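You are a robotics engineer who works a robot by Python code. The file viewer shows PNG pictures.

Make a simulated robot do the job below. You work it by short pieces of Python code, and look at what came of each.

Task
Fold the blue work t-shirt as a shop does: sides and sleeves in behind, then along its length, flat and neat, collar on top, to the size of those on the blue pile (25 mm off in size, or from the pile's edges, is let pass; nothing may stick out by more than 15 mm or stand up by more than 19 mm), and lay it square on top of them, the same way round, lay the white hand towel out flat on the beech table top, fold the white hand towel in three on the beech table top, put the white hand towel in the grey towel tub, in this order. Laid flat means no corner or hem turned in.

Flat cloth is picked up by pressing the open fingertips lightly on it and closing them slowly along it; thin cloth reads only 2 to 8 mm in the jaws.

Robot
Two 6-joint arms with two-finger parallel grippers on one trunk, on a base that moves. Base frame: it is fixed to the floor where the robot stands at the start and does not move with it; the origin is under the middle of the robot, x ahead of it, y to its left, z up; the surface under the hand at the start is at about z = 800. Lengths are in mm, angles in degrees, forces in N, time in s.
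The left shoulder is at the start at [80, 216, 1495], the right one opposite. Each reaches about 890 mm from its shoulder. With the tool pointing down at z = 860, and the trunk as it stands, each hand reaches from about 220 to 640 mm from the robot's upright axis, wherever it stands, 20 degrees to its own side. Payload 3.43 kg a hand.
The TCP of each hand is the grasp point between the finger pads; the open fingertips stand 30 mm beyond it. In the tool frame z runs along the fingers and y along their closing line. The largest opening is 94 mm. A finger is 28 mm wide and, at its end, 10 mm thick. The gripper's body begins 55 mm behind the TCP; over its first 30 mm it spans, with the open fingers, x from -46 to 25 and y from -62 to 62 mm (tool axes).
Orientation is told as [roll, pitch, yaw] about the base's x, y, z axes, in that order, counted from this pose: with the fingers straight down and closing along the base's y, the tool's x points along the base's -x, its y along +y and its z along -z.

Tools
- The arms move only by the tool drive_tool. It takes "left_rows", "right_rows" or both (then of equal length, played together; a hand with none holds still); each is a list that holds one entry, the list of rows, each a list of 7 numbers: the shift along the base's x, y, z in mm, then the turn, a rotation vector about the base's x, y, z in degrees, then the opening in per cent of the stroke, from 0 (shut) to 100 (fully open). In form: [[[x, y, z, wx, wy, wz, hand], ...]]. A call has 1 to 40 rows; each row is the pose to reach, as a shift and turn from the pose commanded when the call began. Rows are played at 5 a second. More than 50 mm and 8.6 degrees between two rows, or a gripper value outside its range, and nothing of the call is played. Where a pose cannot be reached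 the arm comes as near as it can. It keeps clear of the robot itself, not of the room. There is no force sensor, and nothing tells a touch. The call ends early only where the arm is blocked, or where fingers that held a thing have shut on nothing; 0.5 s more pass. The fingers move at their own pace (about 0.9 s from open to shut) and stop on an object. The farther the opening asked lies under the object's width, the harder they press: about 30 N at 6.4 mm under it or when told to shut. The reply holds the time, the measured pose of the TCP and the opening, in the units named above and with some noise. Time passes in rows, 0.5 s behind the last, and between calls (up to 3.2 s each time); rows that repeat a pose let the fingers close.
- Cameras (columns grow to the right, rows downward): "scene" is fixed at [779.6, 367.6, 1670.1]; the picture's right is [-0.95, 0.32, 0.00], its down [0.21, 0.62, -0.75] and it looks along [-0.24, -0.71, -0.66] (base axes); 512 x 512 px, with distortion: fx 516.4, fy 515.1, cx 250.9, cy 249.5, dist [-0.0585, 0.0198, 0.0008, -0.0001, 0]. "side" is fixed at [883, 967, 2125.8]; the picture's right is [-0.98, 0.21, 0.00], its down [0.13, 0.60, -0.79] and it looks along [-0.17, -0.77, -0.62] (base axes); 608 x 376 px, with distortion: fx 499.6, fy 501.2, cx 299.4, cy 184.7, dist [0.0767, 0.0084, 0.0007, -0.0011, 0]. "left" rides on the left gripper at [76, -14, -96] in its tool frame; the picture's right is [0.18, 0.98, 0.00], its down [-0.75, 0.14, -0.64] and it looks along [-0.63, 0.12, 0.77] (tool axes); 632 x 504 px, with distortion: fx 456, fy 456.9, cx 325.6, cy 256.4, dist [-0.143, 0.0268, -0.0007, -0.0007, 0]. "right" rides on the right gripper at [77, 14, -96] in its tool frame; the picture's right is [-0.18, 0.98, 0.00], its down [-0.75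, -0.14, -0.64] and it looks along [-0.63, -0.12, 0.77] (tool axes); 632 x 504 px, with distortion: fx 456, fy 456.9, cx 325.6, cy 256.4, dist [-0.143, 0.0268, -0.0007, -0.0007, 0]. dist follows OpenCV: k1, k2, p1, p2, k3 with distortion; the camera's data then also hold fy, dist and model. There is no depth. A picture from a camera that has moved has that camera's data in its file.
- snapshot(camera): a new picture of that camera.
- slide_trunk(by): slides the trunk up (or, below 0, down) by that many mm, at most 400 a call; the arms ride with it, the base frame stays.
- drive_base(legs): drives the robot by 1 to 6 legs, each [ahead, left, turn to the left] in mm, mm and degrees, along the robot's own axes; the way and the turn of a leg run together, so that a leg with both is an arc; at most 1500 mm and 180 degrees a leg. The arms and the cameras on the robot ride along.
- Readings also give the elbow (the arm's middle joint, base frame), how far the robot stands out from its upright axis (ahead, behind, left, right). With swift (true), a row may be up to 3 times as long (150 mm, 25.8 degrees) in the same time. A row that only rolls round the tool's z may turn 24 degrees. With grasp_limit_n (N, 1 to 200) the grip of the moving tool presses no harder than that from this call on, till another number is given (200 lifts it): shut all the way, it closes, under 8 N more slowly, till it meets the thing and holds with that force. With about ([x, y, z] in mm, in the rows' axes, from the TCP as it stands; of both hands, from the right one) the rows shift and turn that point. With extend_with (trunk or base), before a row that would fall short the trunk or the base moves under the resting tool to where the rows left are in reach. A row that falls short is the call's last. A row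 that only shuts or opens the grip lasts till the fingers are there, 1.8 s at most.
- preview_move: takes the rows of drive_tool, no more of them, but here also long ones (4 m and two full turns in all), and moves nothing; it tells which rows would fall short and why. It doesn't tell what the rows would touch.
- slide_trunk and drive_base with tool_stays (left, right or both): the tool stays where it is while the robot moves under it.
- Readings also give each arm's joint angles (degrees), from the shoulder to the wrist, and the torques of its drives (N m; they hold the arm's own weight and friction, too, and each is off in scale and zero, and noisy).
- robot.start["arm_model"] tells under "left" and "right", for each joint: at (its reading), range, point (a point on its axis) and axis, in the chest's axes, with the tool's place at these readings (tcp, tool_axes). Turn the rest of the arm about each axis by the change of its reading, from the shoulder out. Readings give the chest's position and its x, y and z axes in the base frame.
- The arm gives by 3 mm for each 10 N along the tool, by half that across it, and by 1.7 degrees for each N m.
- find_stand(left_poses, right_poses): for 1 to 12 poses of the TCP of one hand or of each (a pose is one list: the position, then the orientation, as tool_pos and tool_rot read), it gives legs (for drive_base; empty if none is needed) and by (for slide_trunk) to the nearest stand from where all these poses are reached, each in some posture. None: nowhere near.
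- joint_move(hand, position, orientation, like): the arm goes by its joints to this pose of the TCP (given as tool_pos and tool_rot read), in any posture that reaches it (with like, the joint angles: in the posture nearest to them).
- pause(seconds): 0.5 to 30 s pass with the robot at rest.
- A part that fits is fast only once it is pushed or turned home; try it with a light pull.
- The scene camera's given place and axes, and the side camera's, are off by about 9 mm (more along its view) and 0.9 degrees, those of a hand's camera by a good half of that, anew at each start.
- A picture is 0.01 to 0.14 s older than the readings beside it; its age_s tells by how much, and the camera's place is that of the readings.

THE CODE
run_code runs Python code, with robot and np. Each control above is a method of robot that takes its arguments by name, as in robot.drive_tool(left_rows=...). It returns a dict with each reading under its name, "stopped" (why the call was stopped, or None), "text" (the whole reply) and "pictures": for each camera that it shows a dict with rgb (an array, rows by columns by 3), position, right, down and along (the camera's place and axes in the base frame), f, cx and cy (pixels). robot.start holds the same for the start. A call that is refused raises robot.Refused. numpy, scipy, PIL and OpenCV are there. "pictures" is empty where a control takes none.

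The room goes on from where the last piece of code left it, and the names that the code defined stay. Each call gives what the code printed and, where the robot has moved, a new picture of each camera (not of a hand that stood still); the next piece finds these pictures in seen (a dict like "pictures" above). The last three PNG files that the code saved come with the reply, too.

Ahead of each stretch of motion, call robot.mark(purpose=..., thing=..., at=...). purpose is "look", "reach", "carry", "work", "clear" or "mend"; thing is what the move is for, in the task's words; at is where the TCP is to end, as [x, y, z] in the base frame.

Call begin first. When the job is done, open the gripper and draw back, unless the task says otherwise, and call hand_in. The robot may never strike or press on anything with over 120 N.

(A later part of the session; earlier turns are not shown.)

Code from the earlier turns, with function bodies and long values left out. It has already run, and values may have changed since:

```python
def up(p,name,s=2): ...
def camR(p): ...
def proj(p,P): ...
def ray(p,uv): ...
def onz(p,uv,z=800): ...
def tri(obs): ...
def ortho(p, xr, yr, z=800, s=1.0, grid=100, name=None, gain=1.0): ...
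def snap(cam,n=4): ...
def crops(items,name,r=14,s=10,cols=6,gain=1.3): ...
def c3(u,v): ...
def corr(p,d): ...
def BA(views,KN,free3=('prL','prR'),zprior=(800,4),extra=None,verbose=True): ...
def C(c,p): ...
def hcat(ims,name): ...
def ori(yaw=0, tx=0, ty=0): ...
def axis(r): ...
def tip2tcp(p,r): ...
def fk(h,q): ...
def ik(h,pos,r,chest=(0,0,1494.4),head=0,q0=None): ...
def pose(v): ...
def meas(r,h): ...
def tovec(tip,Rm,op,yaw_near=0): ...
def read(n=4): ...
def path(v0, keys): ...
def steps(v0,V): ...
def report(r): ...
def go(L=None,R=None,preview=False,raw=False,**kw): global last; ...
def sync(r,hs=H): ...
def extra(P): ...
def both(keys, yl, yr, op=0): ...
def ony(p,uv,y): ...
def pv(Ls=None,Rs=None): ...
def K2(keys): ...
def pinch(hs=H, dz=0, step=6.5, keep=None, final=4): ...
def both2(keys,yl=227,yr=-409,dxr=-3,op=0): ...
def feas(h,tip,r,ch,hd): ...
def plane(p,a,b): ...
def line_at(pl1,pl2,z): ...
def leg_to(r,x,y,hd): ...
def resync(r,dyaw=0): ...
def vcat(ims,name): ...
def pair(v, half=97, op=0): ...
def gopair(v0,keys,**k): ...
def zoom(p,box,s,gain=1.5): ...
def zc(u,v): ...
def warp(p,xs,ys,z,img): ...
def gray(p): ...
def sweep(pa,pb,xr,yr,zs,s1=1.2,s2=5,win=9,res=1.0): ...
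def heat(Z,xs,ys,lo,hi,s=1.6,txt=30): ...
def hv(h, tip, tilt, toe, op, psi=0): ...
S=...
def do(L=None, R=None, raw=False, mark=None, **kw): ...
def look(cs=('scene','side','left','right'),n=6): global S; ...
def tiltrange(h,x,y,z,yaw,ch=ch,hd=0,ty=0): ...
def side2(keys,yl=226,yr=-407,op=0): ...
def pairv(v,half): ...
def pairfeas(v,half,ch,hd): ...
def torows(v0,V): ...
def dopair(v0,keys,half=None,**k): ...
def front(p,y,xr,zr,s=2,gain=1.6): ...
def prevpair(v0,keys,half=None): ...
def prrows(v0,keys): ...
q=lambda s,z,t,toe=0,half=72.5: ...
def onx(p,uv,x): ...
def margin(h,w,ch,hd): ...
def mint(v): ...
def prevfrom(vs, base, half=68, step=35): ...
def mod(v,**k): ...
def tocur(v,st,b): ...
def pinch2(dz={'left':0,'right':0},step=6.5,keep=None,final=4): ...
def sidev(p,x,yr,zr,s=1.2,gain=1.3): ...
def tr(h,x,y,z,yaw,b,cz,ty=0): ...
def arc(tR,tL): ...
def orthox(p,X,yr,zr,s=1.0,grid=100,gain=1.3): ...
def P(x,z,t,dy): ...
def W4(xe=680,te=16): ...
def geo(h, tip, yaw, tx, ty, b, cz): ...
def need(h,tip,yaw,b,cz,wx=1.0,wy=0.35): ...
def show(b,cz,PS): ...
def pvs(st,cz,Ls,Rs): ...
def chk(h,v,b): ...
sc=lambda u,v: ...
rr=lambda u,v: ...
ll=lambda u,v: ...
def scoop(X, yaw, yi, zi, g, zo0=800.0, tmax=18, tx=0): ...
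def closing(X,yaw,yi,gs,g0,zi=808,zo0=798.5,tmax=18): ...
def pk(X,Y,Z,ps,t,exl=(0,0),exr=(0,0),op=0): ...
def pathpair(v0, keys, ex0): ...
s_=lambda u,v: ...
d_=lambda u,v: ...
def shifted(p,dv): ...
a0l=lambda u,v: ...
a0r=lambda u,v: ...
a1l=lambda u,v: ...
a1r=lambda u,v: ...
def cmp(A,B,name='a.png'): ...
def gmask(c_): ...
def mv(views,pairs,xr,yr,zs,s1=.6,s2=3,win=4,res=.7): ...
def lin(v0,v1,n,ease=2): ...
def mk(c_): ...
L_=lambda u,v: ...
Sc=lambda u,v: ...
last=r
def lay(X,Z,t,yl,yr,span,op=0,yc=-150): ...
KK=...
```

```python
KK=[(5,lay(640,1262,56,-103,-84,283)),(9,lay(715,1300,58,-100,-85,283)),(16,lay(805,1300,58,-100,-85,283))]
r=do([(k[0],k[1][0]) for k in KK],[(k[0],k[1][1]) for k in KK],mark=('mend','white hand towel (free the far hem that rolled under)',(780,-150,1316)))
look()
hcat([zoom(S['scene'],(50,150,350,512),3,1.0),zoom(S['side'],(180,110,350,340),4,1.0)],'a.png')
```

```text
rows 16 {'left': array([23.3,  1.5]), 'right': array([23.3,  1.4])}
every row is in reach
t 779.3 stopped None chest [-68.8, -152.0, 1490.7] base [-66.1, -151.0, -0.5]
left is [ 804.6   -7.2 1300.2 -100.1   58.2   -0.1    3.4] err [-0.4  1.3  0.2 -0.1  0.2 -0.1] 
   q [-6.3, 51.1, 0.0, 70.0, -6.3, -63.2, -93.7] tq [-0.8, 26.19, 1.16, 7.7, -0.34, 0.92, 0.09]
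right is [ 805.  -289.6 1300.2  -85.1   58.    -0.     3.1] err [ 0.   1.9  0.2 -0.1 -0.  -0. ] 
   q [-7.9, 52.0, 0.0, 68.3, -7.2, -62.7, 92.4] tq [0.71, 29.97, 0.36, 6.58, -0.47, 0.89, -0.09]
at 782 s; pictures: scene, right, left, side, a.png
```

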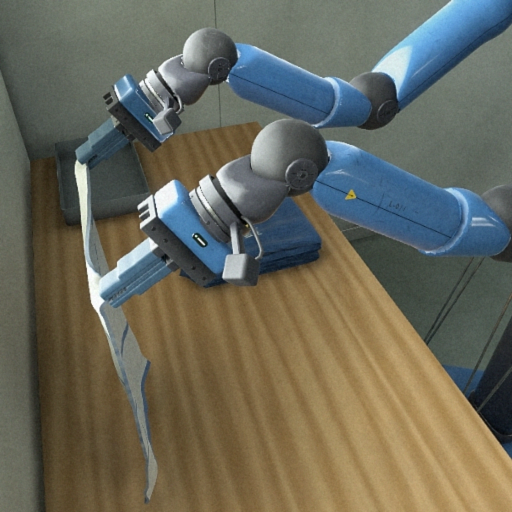

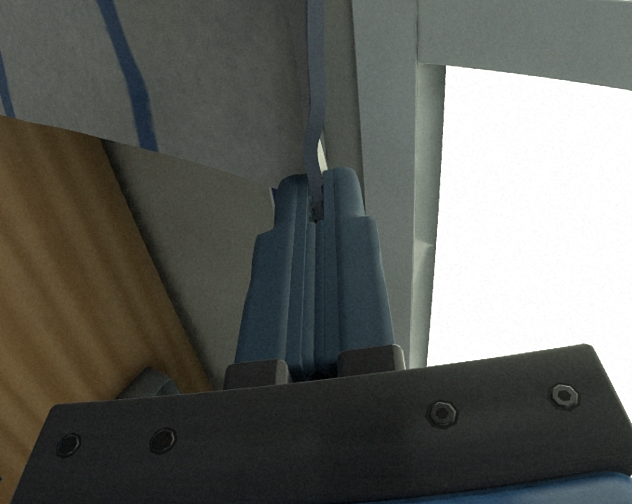

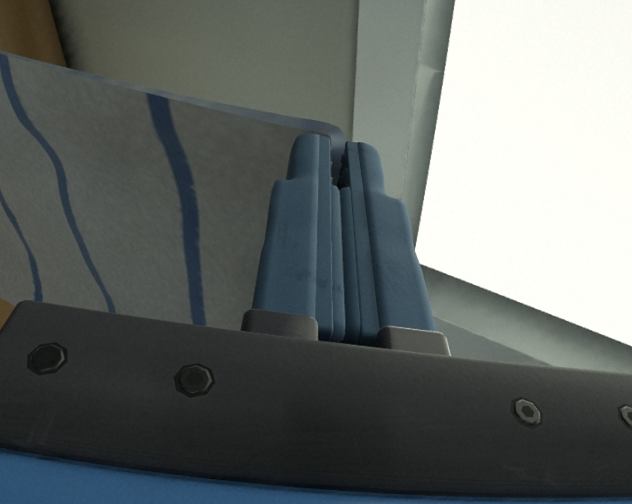

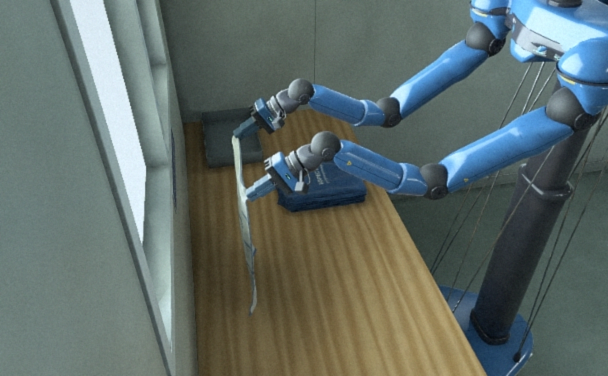

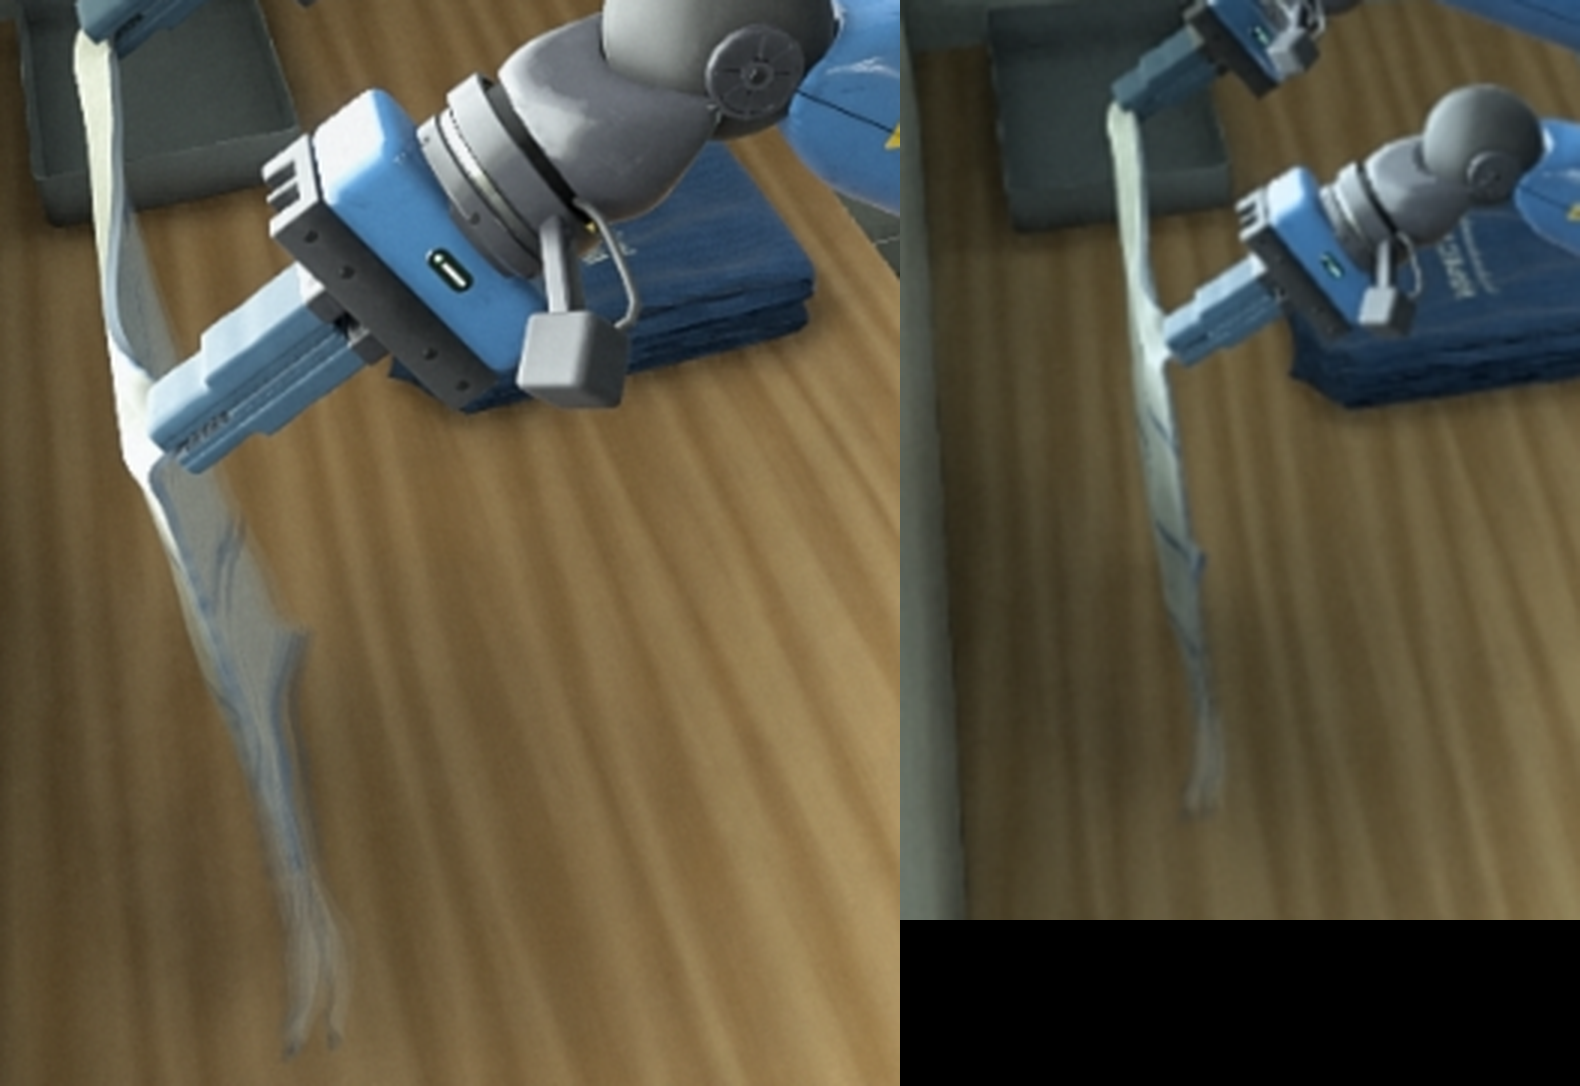

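```python
look(n=8)
hcat([zoom(S['scene'],(100,330,200,512),6,1.3),zoom(S['side'],(220,220,290,330),10,1.3)],'a.png')
```

```text
at 782 s; pictures: a.png
```

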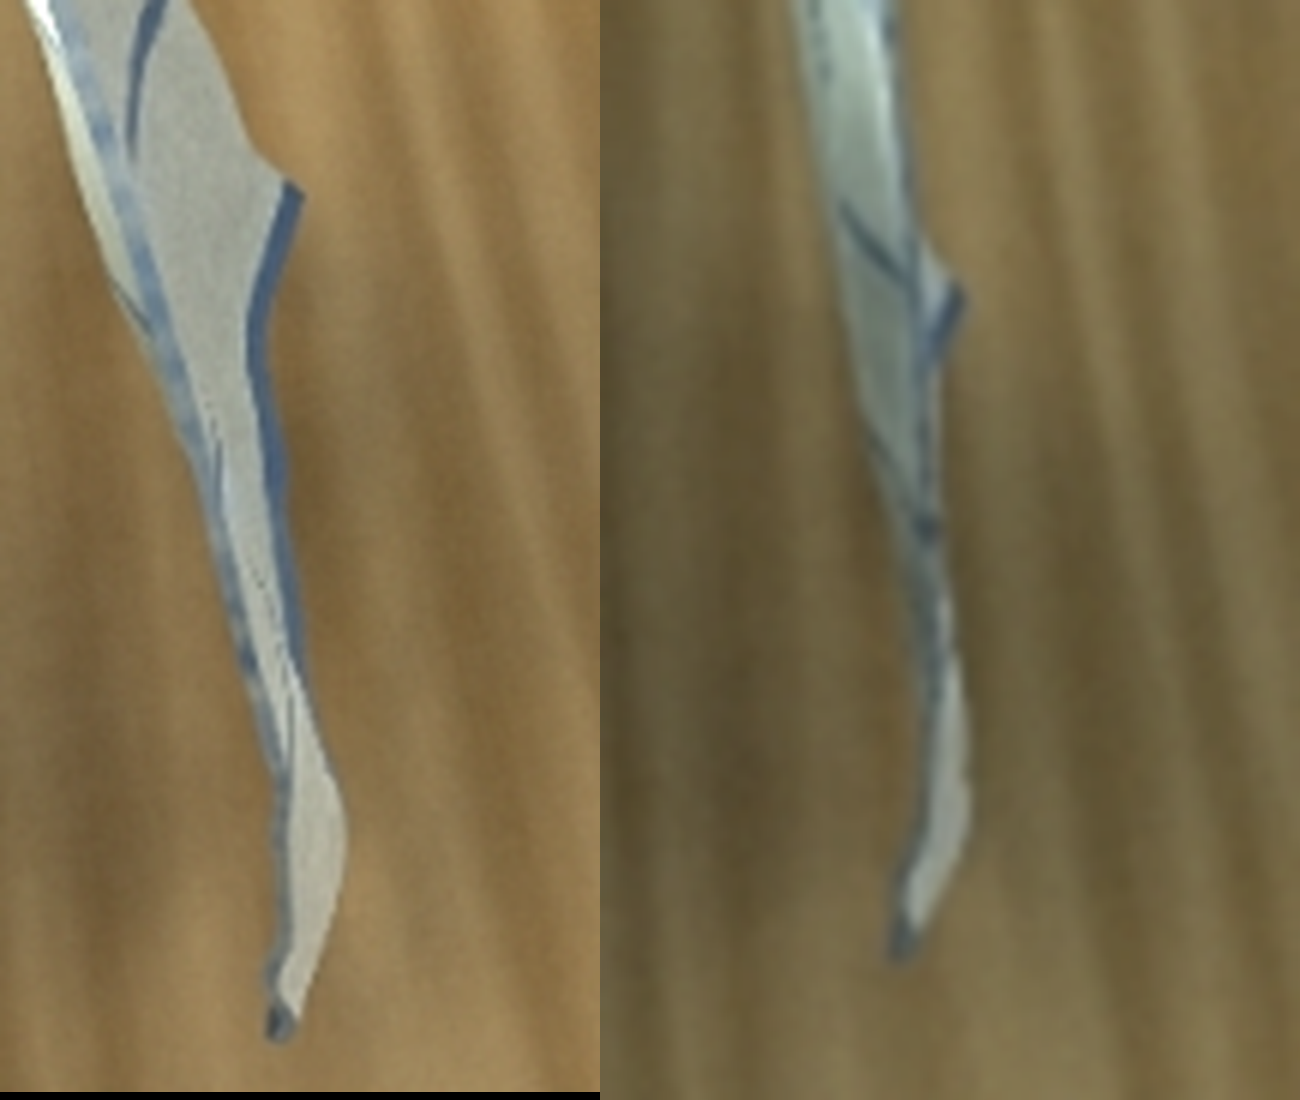

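```python
def sc(u,v): return np.array([100+u/6-.5,330+v/6-.5])
def sd(u,v): return np.array([220+(u-600)/10-.5,220+v/10-.5])
print(tri([(S['scene'],sc(303,196)),(S['side'],sd(966,298))]))
print(tri([(S['scene'],sc(278,1040)),(S['side'],sd(902,962))]))
for Y in (-285,-295,-305): print(ony(S['scene'],sc(303,196)[None],Y),ony(S['side'],sd(966,298)[None],Y))
```

```text
(array([ 773. , -272.7,  826.8]), [array([ 0., -0.]), array([-0., -0.])])
(array([833.3,   9.9, 838.6]), [array([ 0.5, -0. ]), array([-0.3, -0.1])])
[[ 772.9 -285.   810.9]] [[ 771.9 -285.   813.9]]
[[ 772.7 -295.   798. ]] [[ 771.1 -295.   803.5]]
[[ 772.6 -305.   785. ]] [[ 770.2 -305.   793.1]]
at 782 s; pictures: none, as the robot has not moved
```

```python
def lay2(X,ZL,ZR,t,yl,yr,span=283,yc=-150):
    w=np.sqrt(span**2-(ZL-ZR)**2)
    return np.array([X,yc+w/2,ZL,yl,t,0,0],float),np.array([X,yc-w/2,ZR,yr,t,0,0],float)
def both(KK): return [(k[0],k[1][0]) for k in KK],[(k[0],k[1][1]) for k in KK]
KK=[(6,lay2(805,1270,1340,58,-104,-89,yc=-95)),(10,lay2(750,1232,1305,56,-105,-89,yc=-90)),(14,lay2(692,1200,1270,53,-106,-88,yc=-95)),(17,lay2(655,1188,1240,51,-107,-86,yc=-108))]
r=do(*both(KK),mark=('carry','white hand towel (lay it out flat, hem peeling on from the left corner)',(246,-150,836)))
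look()
hcat([zoom(S['scene'],(100,200,400,512),3,1.0),zoom(S['side'],(230,130,400,340),4,1.0)],'a.png')
hcat([ortho(S['scene'],(560,850),(-400,100),z=803,s=1.8,grid=50),ortho(S['side'],(560,850),(-400,100),z=803,s=1.8,grid=50)],'b.png')
```

```text
rows 17 {'left': array([20.5,  0.9]), 'right': array([21.1,  1.2])}
every row is in reach
t 785.9 stopped None chest [-68.7, -152.0, 1490.7] base [-66.1, -151.0, -0.5]
left is [ 655.1   32.3 1187.5 -106.8   51.2   -0.     3.4] err [ 0.1  1.2 -0.5  0.2  0.2 -0. ] 
   q [-3.4, 24.3, 0.0, 102.2, -3.1, -75.4, -103.6] tq [-0.92, 20.01, 1.06, 6.74, -0.26, 0.73, 0.1]
right is [ 655.1 -245.2 1240.   -85.9   51.3    0.     3.1] err [0.1 1.9 0.  0.1 0.3 0. ] 
   q [-15.3, 31.2, 0.0, 101.4, -11.6, -82.4, 96.9] tq [0.22, 24.14, 0.31, 5.37, -0.63, 0.73, -0.02]
at 788 s; pictures: scene, right, left, side, a.png, b.png
```

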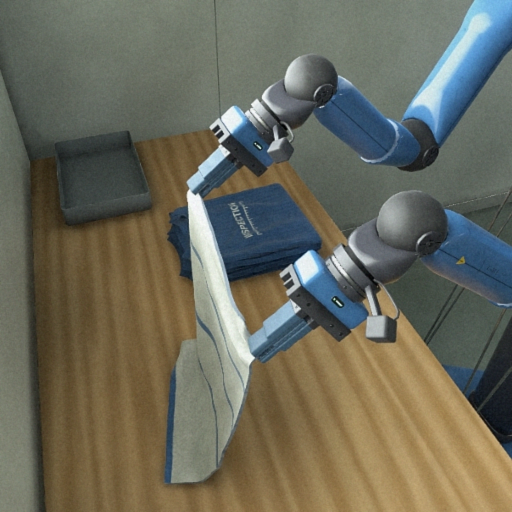

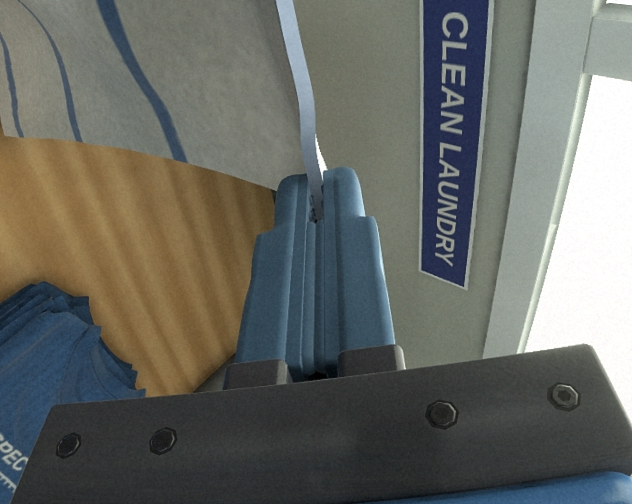

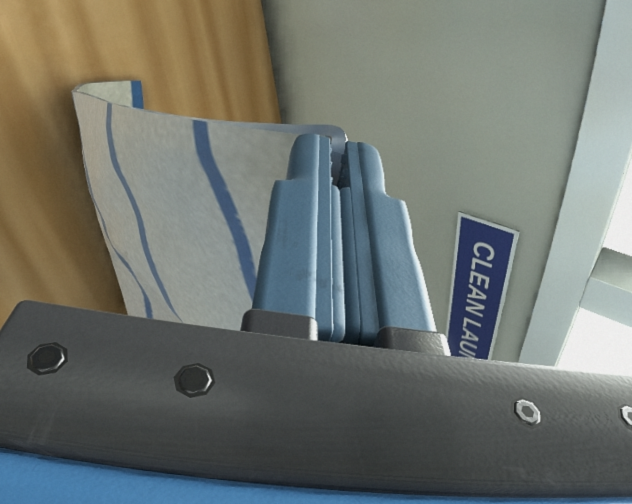

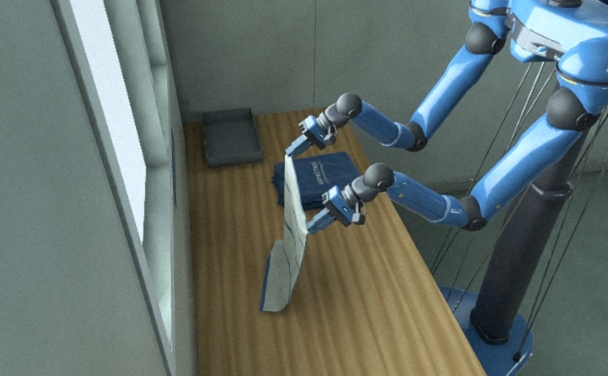

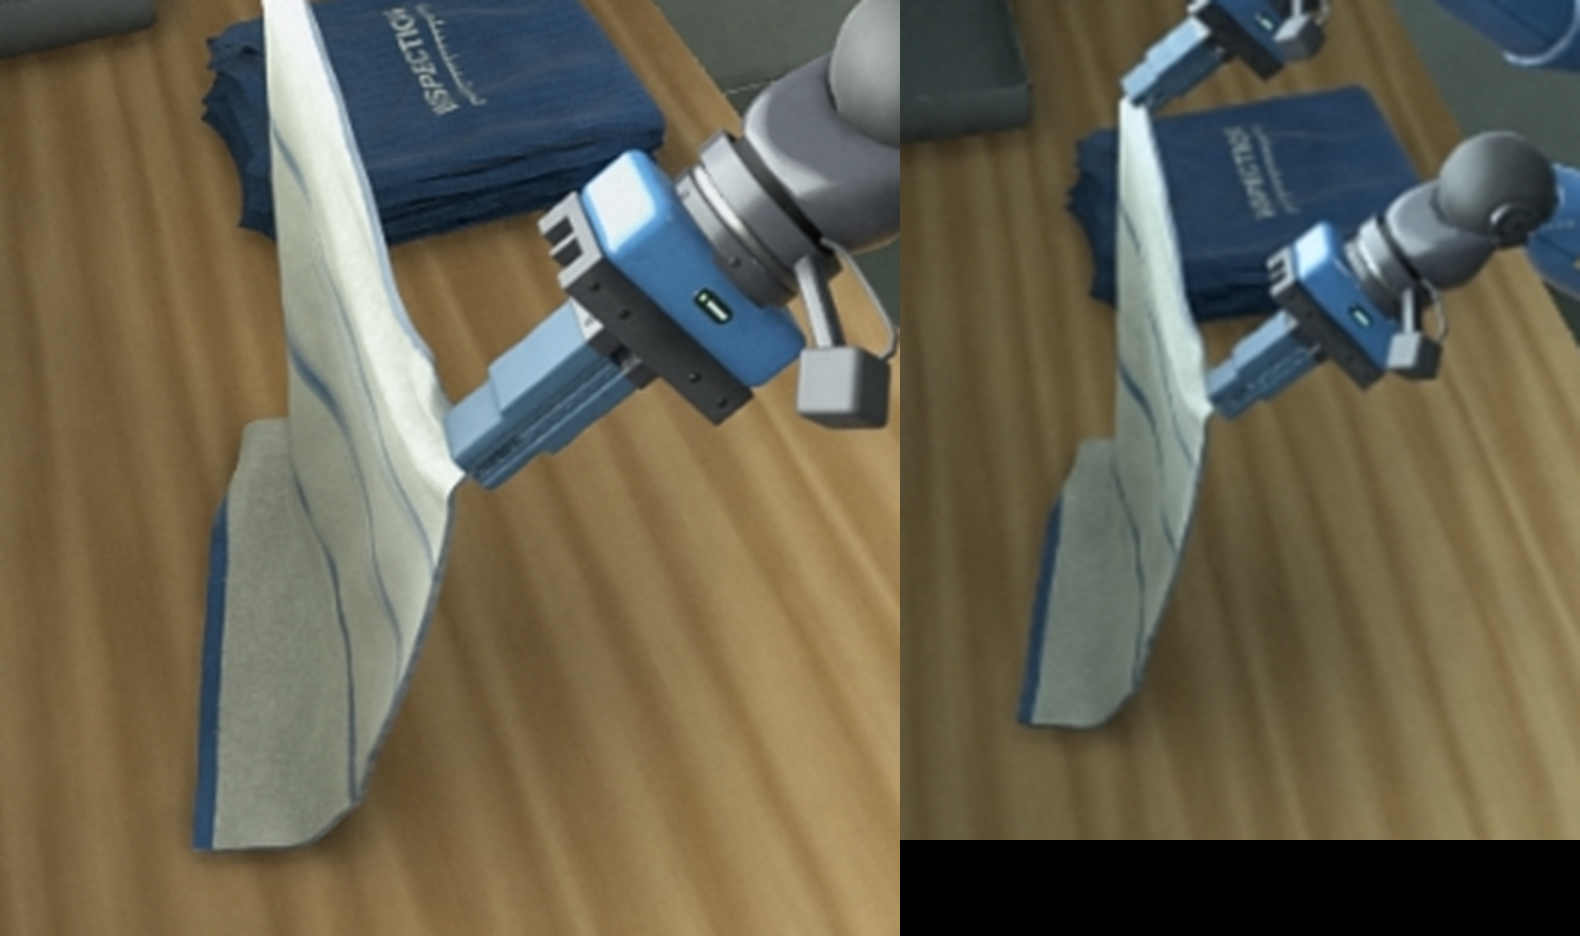

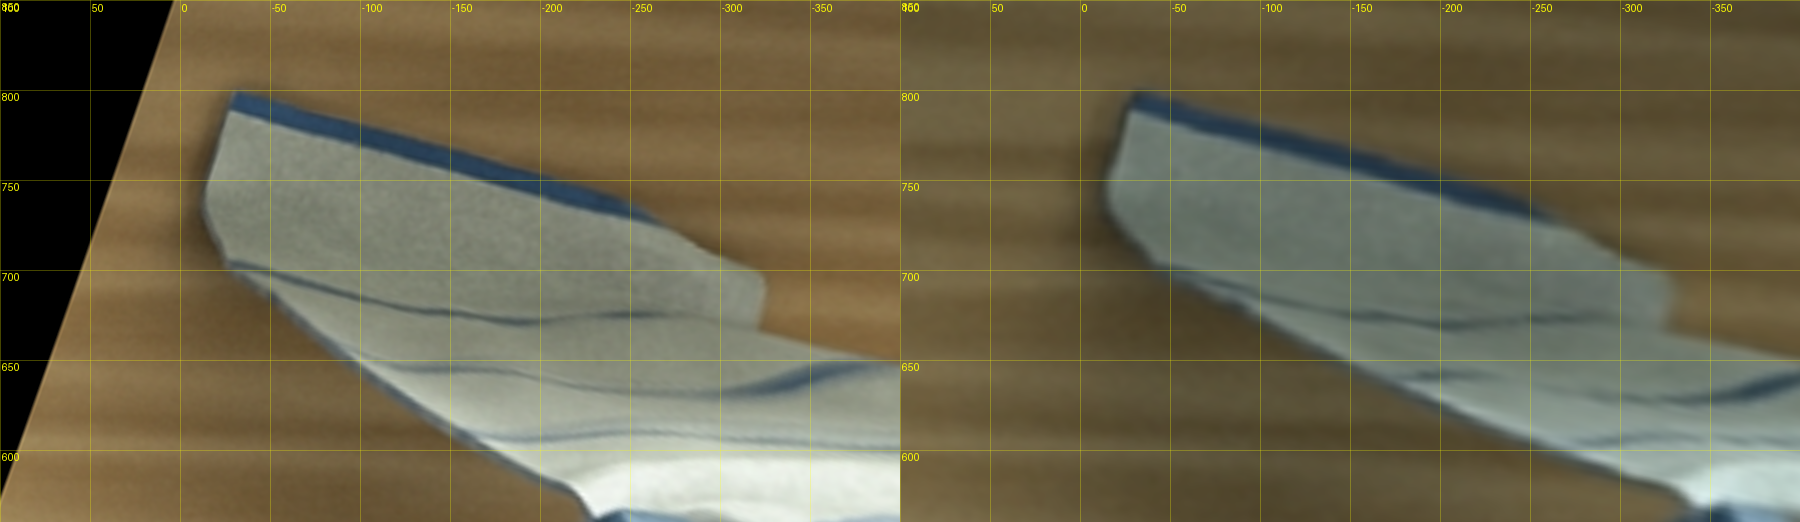

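```python
KK=[(5,lay2(608,1186,1250,49,-108,-86,yc=-55))]
r=do(*both(KK),mark=('mend','white hand towel (draw the tucked far corner out)',(585,-55,1238)))
look(('scene','side'))
hcat([zoom(S['scene'],(100,200,400,512),3,1.0),zoom(S['side'],(230,130,400,340),4,1.0)],'a.png')
hcat([ortho(S['scene'],(560,850),(-400,100),z=803,s=1.8,grid=50),ortho(S['side'],(560,850),(-400,100),z=803,s=1.8,grid=50)],'b.png')
```

```text
rows 5 {'left': array([20.6,  0.7]), 'right': array([21.4,  0.6])}
every row is in reach
t 789.1 stopped None chest [-68.9, -151.8, 1490.7] base [-66.1, -151.0, -0.5]
left is [ 607.4   84.3 1186.  -108.    49.1   -0.2    3.4] err [-0.6  1.5 -0.  -0.   0.1 -0.2] 
   q [3.4, 19.1, 0.0, 111.8, 2.4, -81.8, -110.3] tq [-1.1, 18.17, 1.07, 6.38, -0.26, 0.68, 0.09]
right is [ 608.1 -190.4 1250.3  -85.8   48.9    0.1    3.1] err [ 0.1  2.5  0.3  0.2 -0.1  0.1] 
   q [-23.2, 30.3, 0.0, 107.0, -16.9, -90.7, 101.1] tq [0.36, 23.44, 0.16, 4.83, -0.67, 0.78, -0.05]
at 790 s; pictures: scene, right, left, side, a.png, b.png
```

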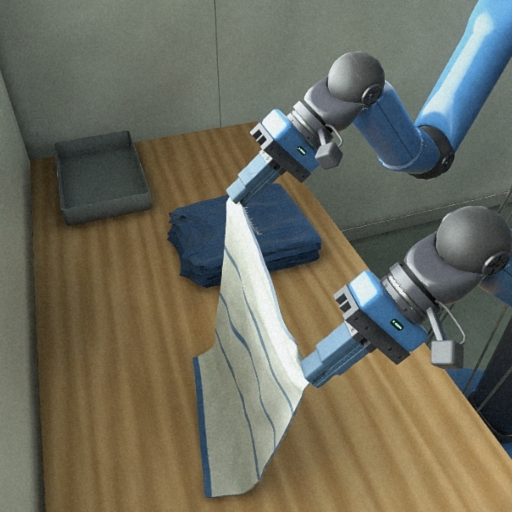

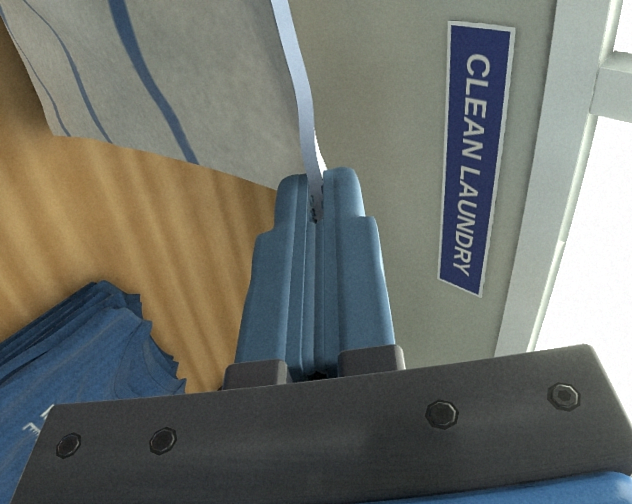

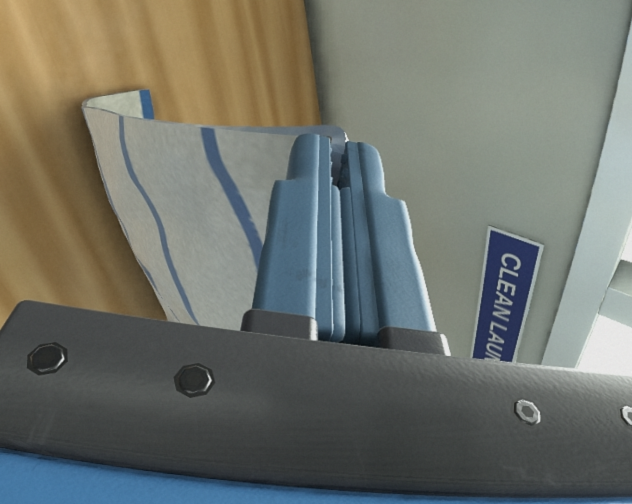

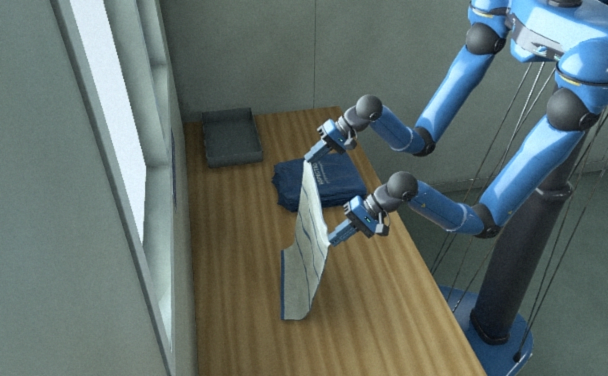

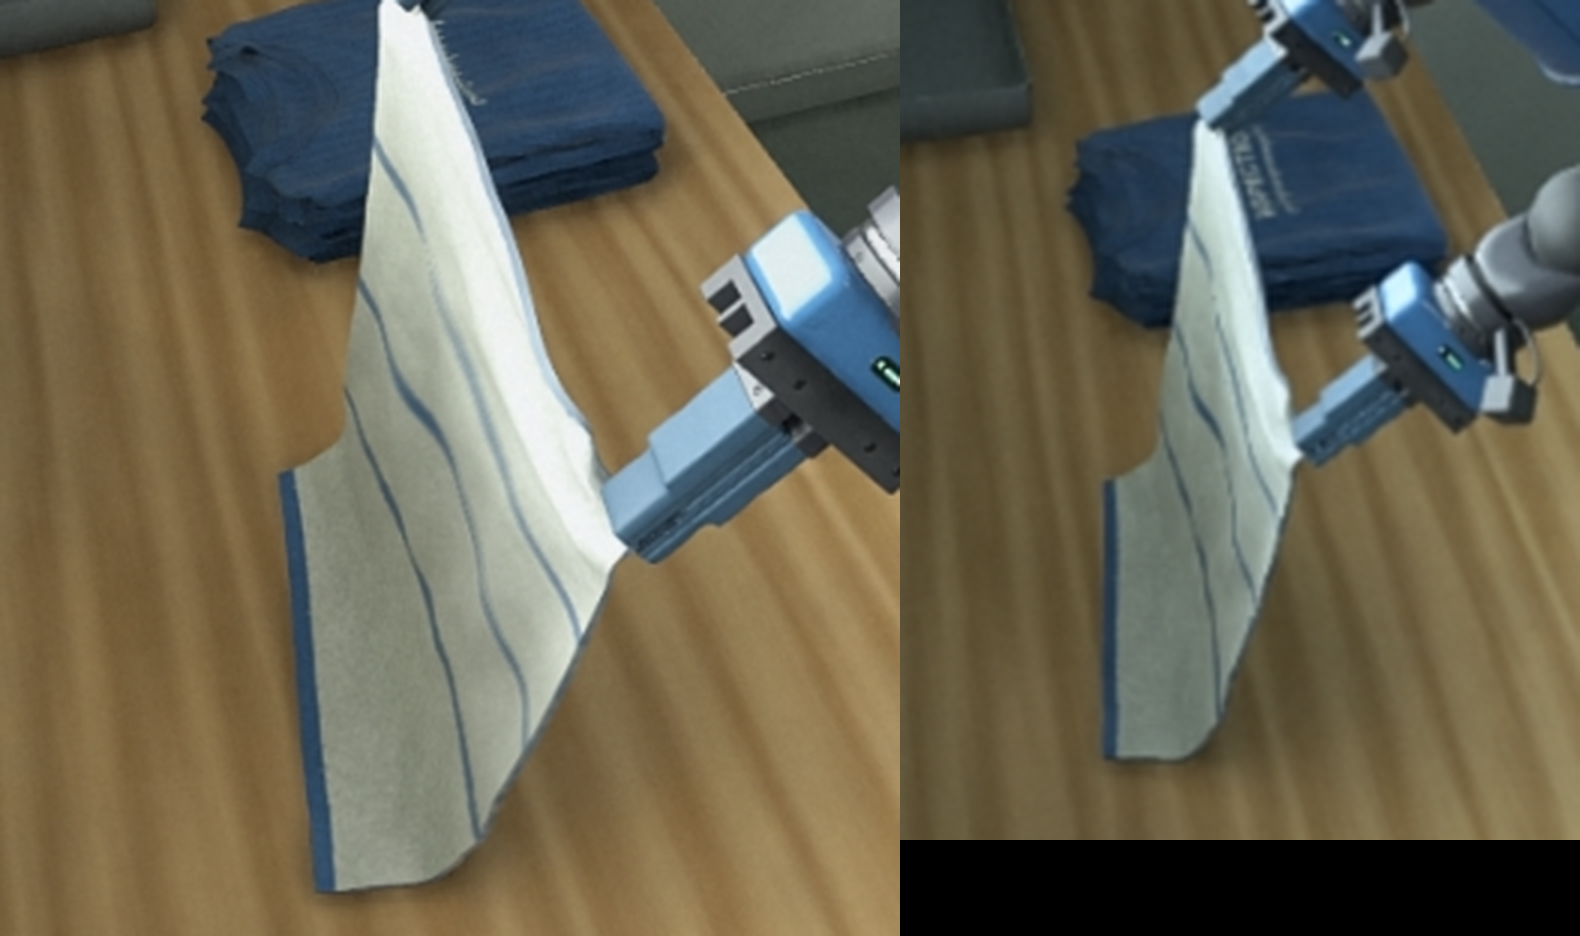

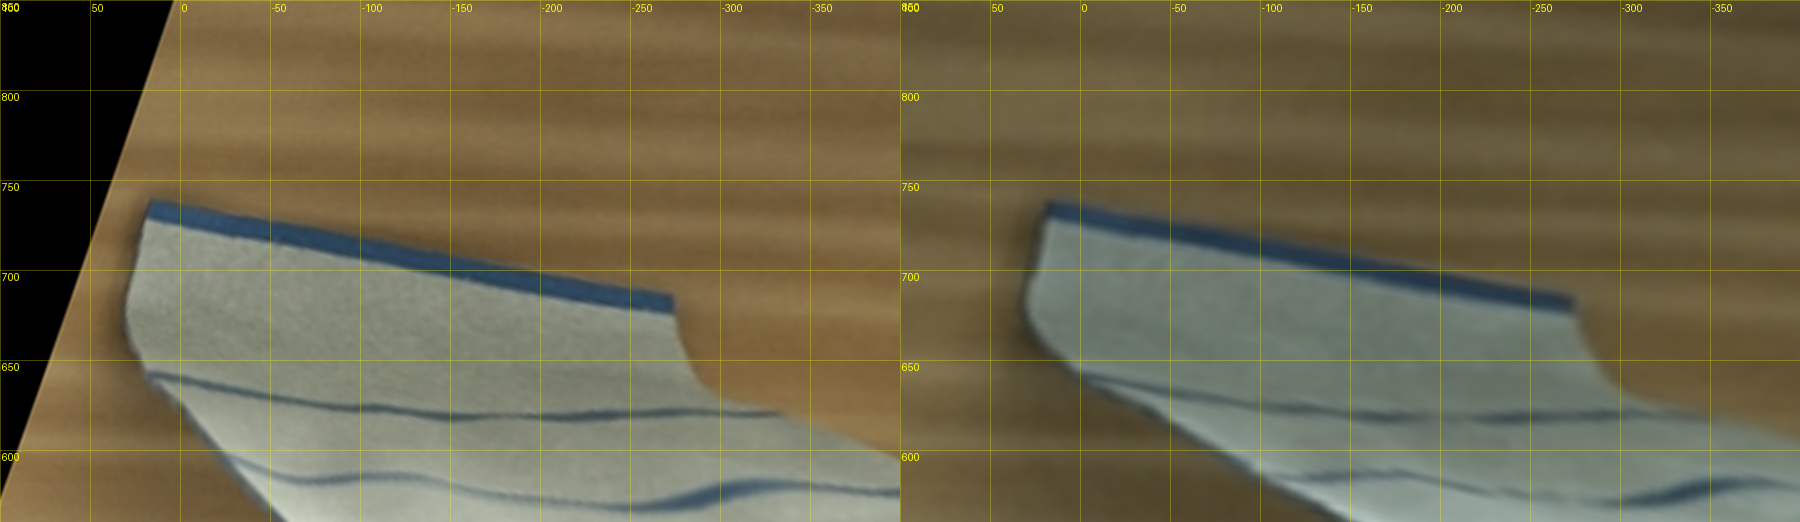

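```python
KK=[(5,lay2(606,1178,1188,49,-108,-83,282,yc=-105)),(9,lay2(565,1128,1128,43,-112,-79,282,yc=-125)),(13,lay2(500,1062,1062,33,-122,-73,282,yc=-130))]
r=do(*both(KK),mark=('carry','white hand towel (lay it out flat on the beech table top)',(250,-130,836)))
look(('scene','side'))
hcat([ortho(S['scene'],(450,800),(-400,100),z=803,s=1.8,grid=50),ortho(S['side'],(450,800),(-400,100),z=803,s=1.8,grid=50)],'b.png')
```

```text
rows 13 {'left': array([29. ,  4.7]), 'right': array([28.9,  3.9])}
every row is in reach
t 793.1 stopped None chest [-68.9, -151.8, 1490.7] base [-66.1, -151.0, -0.5]
left is [ 499.4   12.3 1061.6 -121.7   33.    -0.2    3.4] err [-0.6  1.3 -0.4  0.3  0.  -0.2] 
   q [-7.6, 5.0, 0.0, 114.8, -4.2, -87.1, -114.8] tq [-1.68, 14.03, 1.15, 6.87, -0.32, 0.58, 0.14]
right is [ 500.  -269.2 1062.1  -72.8   33.     0.1    3.1] err [ 0.   1.8  0.1  0.2 -0.   0.1] 
   q [-15.6, 7.0, 0.0, 112.4, -8.1, -87.4, 86.0] tq [-0.01, 15.55, 0.45, 5.54, -0.51, 0.43, -0.04]
at 794 s; pictures: scene, right, left, side, b.png
```

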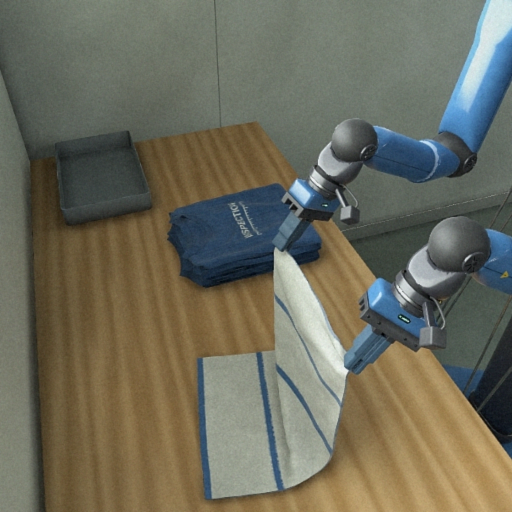

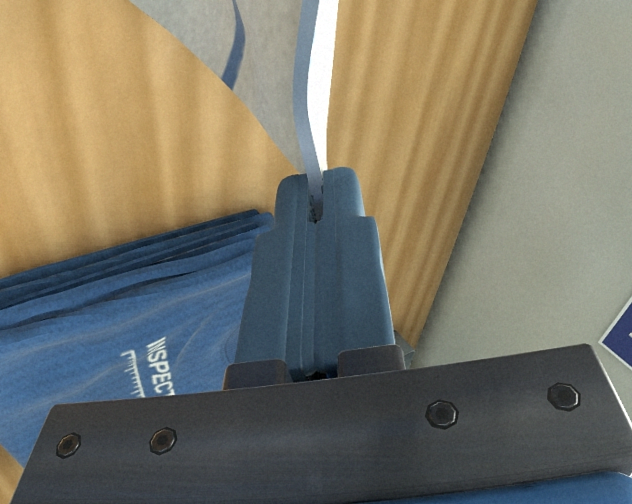

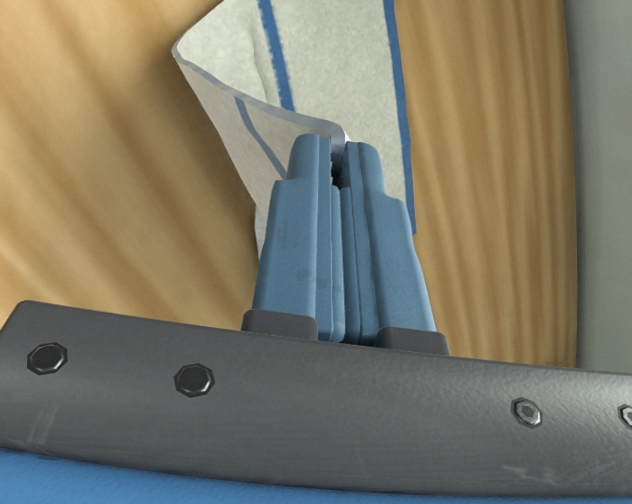

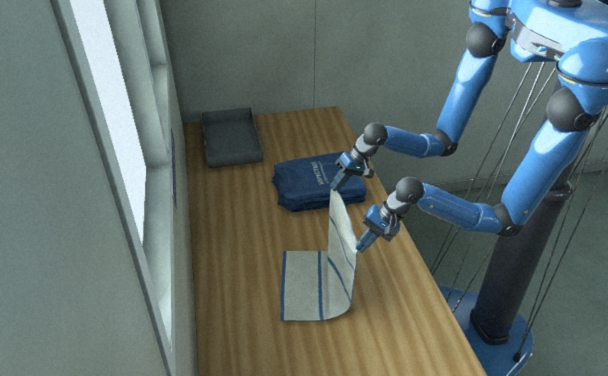

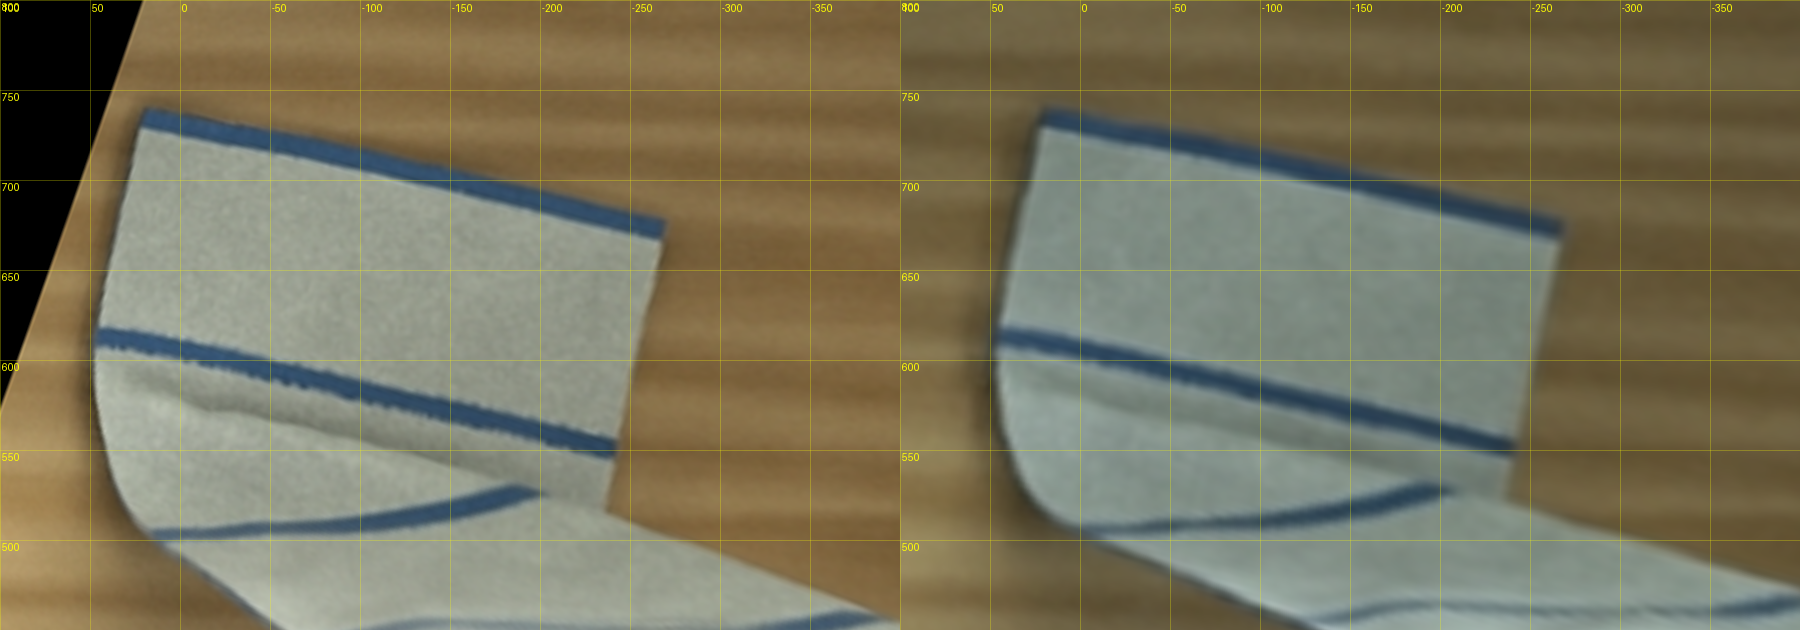

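```python
ua=np.array([-0.977,0.213]); va=np.array([0.213,0.977]); c0=np.array([709.5,-125.])
def lay3(s,Z,t,yl,yr,span=280,ds=8):
    l=c0+ua*(s-ds/2)+va*span/2; r=c0+ua*(s+ds/2)-va*span/2
    return np.array([*l,Z,yl,t,0,0],float),np.array([*r,Z,yr,t,0,0],float)
KK=[(5,lay3(302,1002,24,-132,-74,281)),(11,lay3(408,900,11,-147,-67,280)),(15,lay3(463,838,4,-156,-61,279)),(19,lay3(482,807,1,-160,-57,278))]
print([np.round(k[1],0) for k in KK])
print(pv([k[1][0] for k in KK],[k[1][1] for k in KK]))
print(feas('left',KK[-1][1][0][:3],ori(*KK[-1][1][0][3:6]),np.array(last['chest position']),-0.5),feas('right',KK[-1][1][1][:3],ori(*KK[-1][1][1][3:6]),np.array(last['chest position']),-0.5))
```

```text
[array([[ 448.,   76., 1002., -132.,   24.,    0.,    0.],
       [ 381., -197., 1002.,  -74.,   24.,    0.,    0.]]), array([[ 345.,   98.,  900., -147.,   11.,    0.,    0.],
       [ 277., -174.,  900.,  -67.,   11.,    0.,    0.]]), array([[ 291.,  109.,  838., -156.,    4.,    0.,    0.],
       [ 224., -162.,  838.,  -61.,    4.,    0.,    0.]]), array([[ 272.,  113.,  807., -160.,    1.,    0.,    0.],
       [ 205., -157.,  807.,  -57.,    1.,    0.,    0.]])]
every row is in reach
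(np.True_, array([  11.5,  -13.3,    0. ,   94. ,    0.2,  -79.7, -171. ]), array([ -33.8,   54.2, 1129.7])) (np.True_, array([-48.2,  -9.5,   0. ,  90.6,  -0.7, -80.5, 104.8]), array([  -6.5, -385.1, 1127.4]))
at 794 s; pictures: scene, side
```

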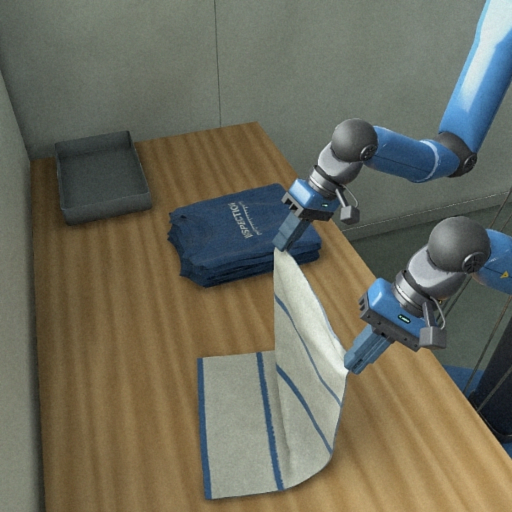

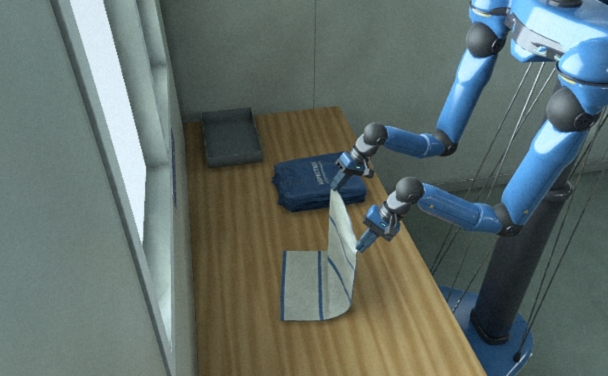

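```python
KK=[(5,lay3(298,1002,24,-131,-74,281)),(11,lay3(404,900,11,-144,-67,280)),(15,lay3(460,838,4,-152,-61,279)),(19,lay3(479,808,1,-155,-58,278))]
r=do(*both(KK),mark=('carry','white hand towel (lay it out flat on the beech table top)',(241,-22,838)))
look()
hcat([ortho(S['scene'],(150,800),(-350,200),z=803,s=1.5,grid=50),ortho(S['side'],(150,800),(-350,200),z=803,s=1.5,grid=50)],'b.png')
```

```text
rows 19 {'left': array([25.4,  3.4]), 'right': array([37.8,  2.7])}
every row is in reach
t 798.6 stopped None chest [-69.3, -151.8, 1490.7] base [-66.1, -150.9, -0.5]
left is [ 274.2  114.1  808.1 -154.7    1.    -0.1    3.6] err [-0.8  2.1  0.1  0.3  0.  -0.1] 
   q [11.6, -12.9, 0.0, 94.0, 0.2, -80.0, -165.9] tq [-1.77, 6.26, 1.17, 6.41, -0.11, -0.12, 0.14]
right is [ 208.4 -154.8  810.   -57.9    0.9    0.     3.2] err [ 0.4  3.1  2.   0.1 -0.1  0. ] 
   q [-47.9, -9.0, 0.0, 90.8, -0.7, -81.1, 105.5] tq [-0.28, 5.25, 0.37, 3.48, -0.12, -0.22, -0.11]
at 799 s; pictures: scene, right, left, side, b.png
```

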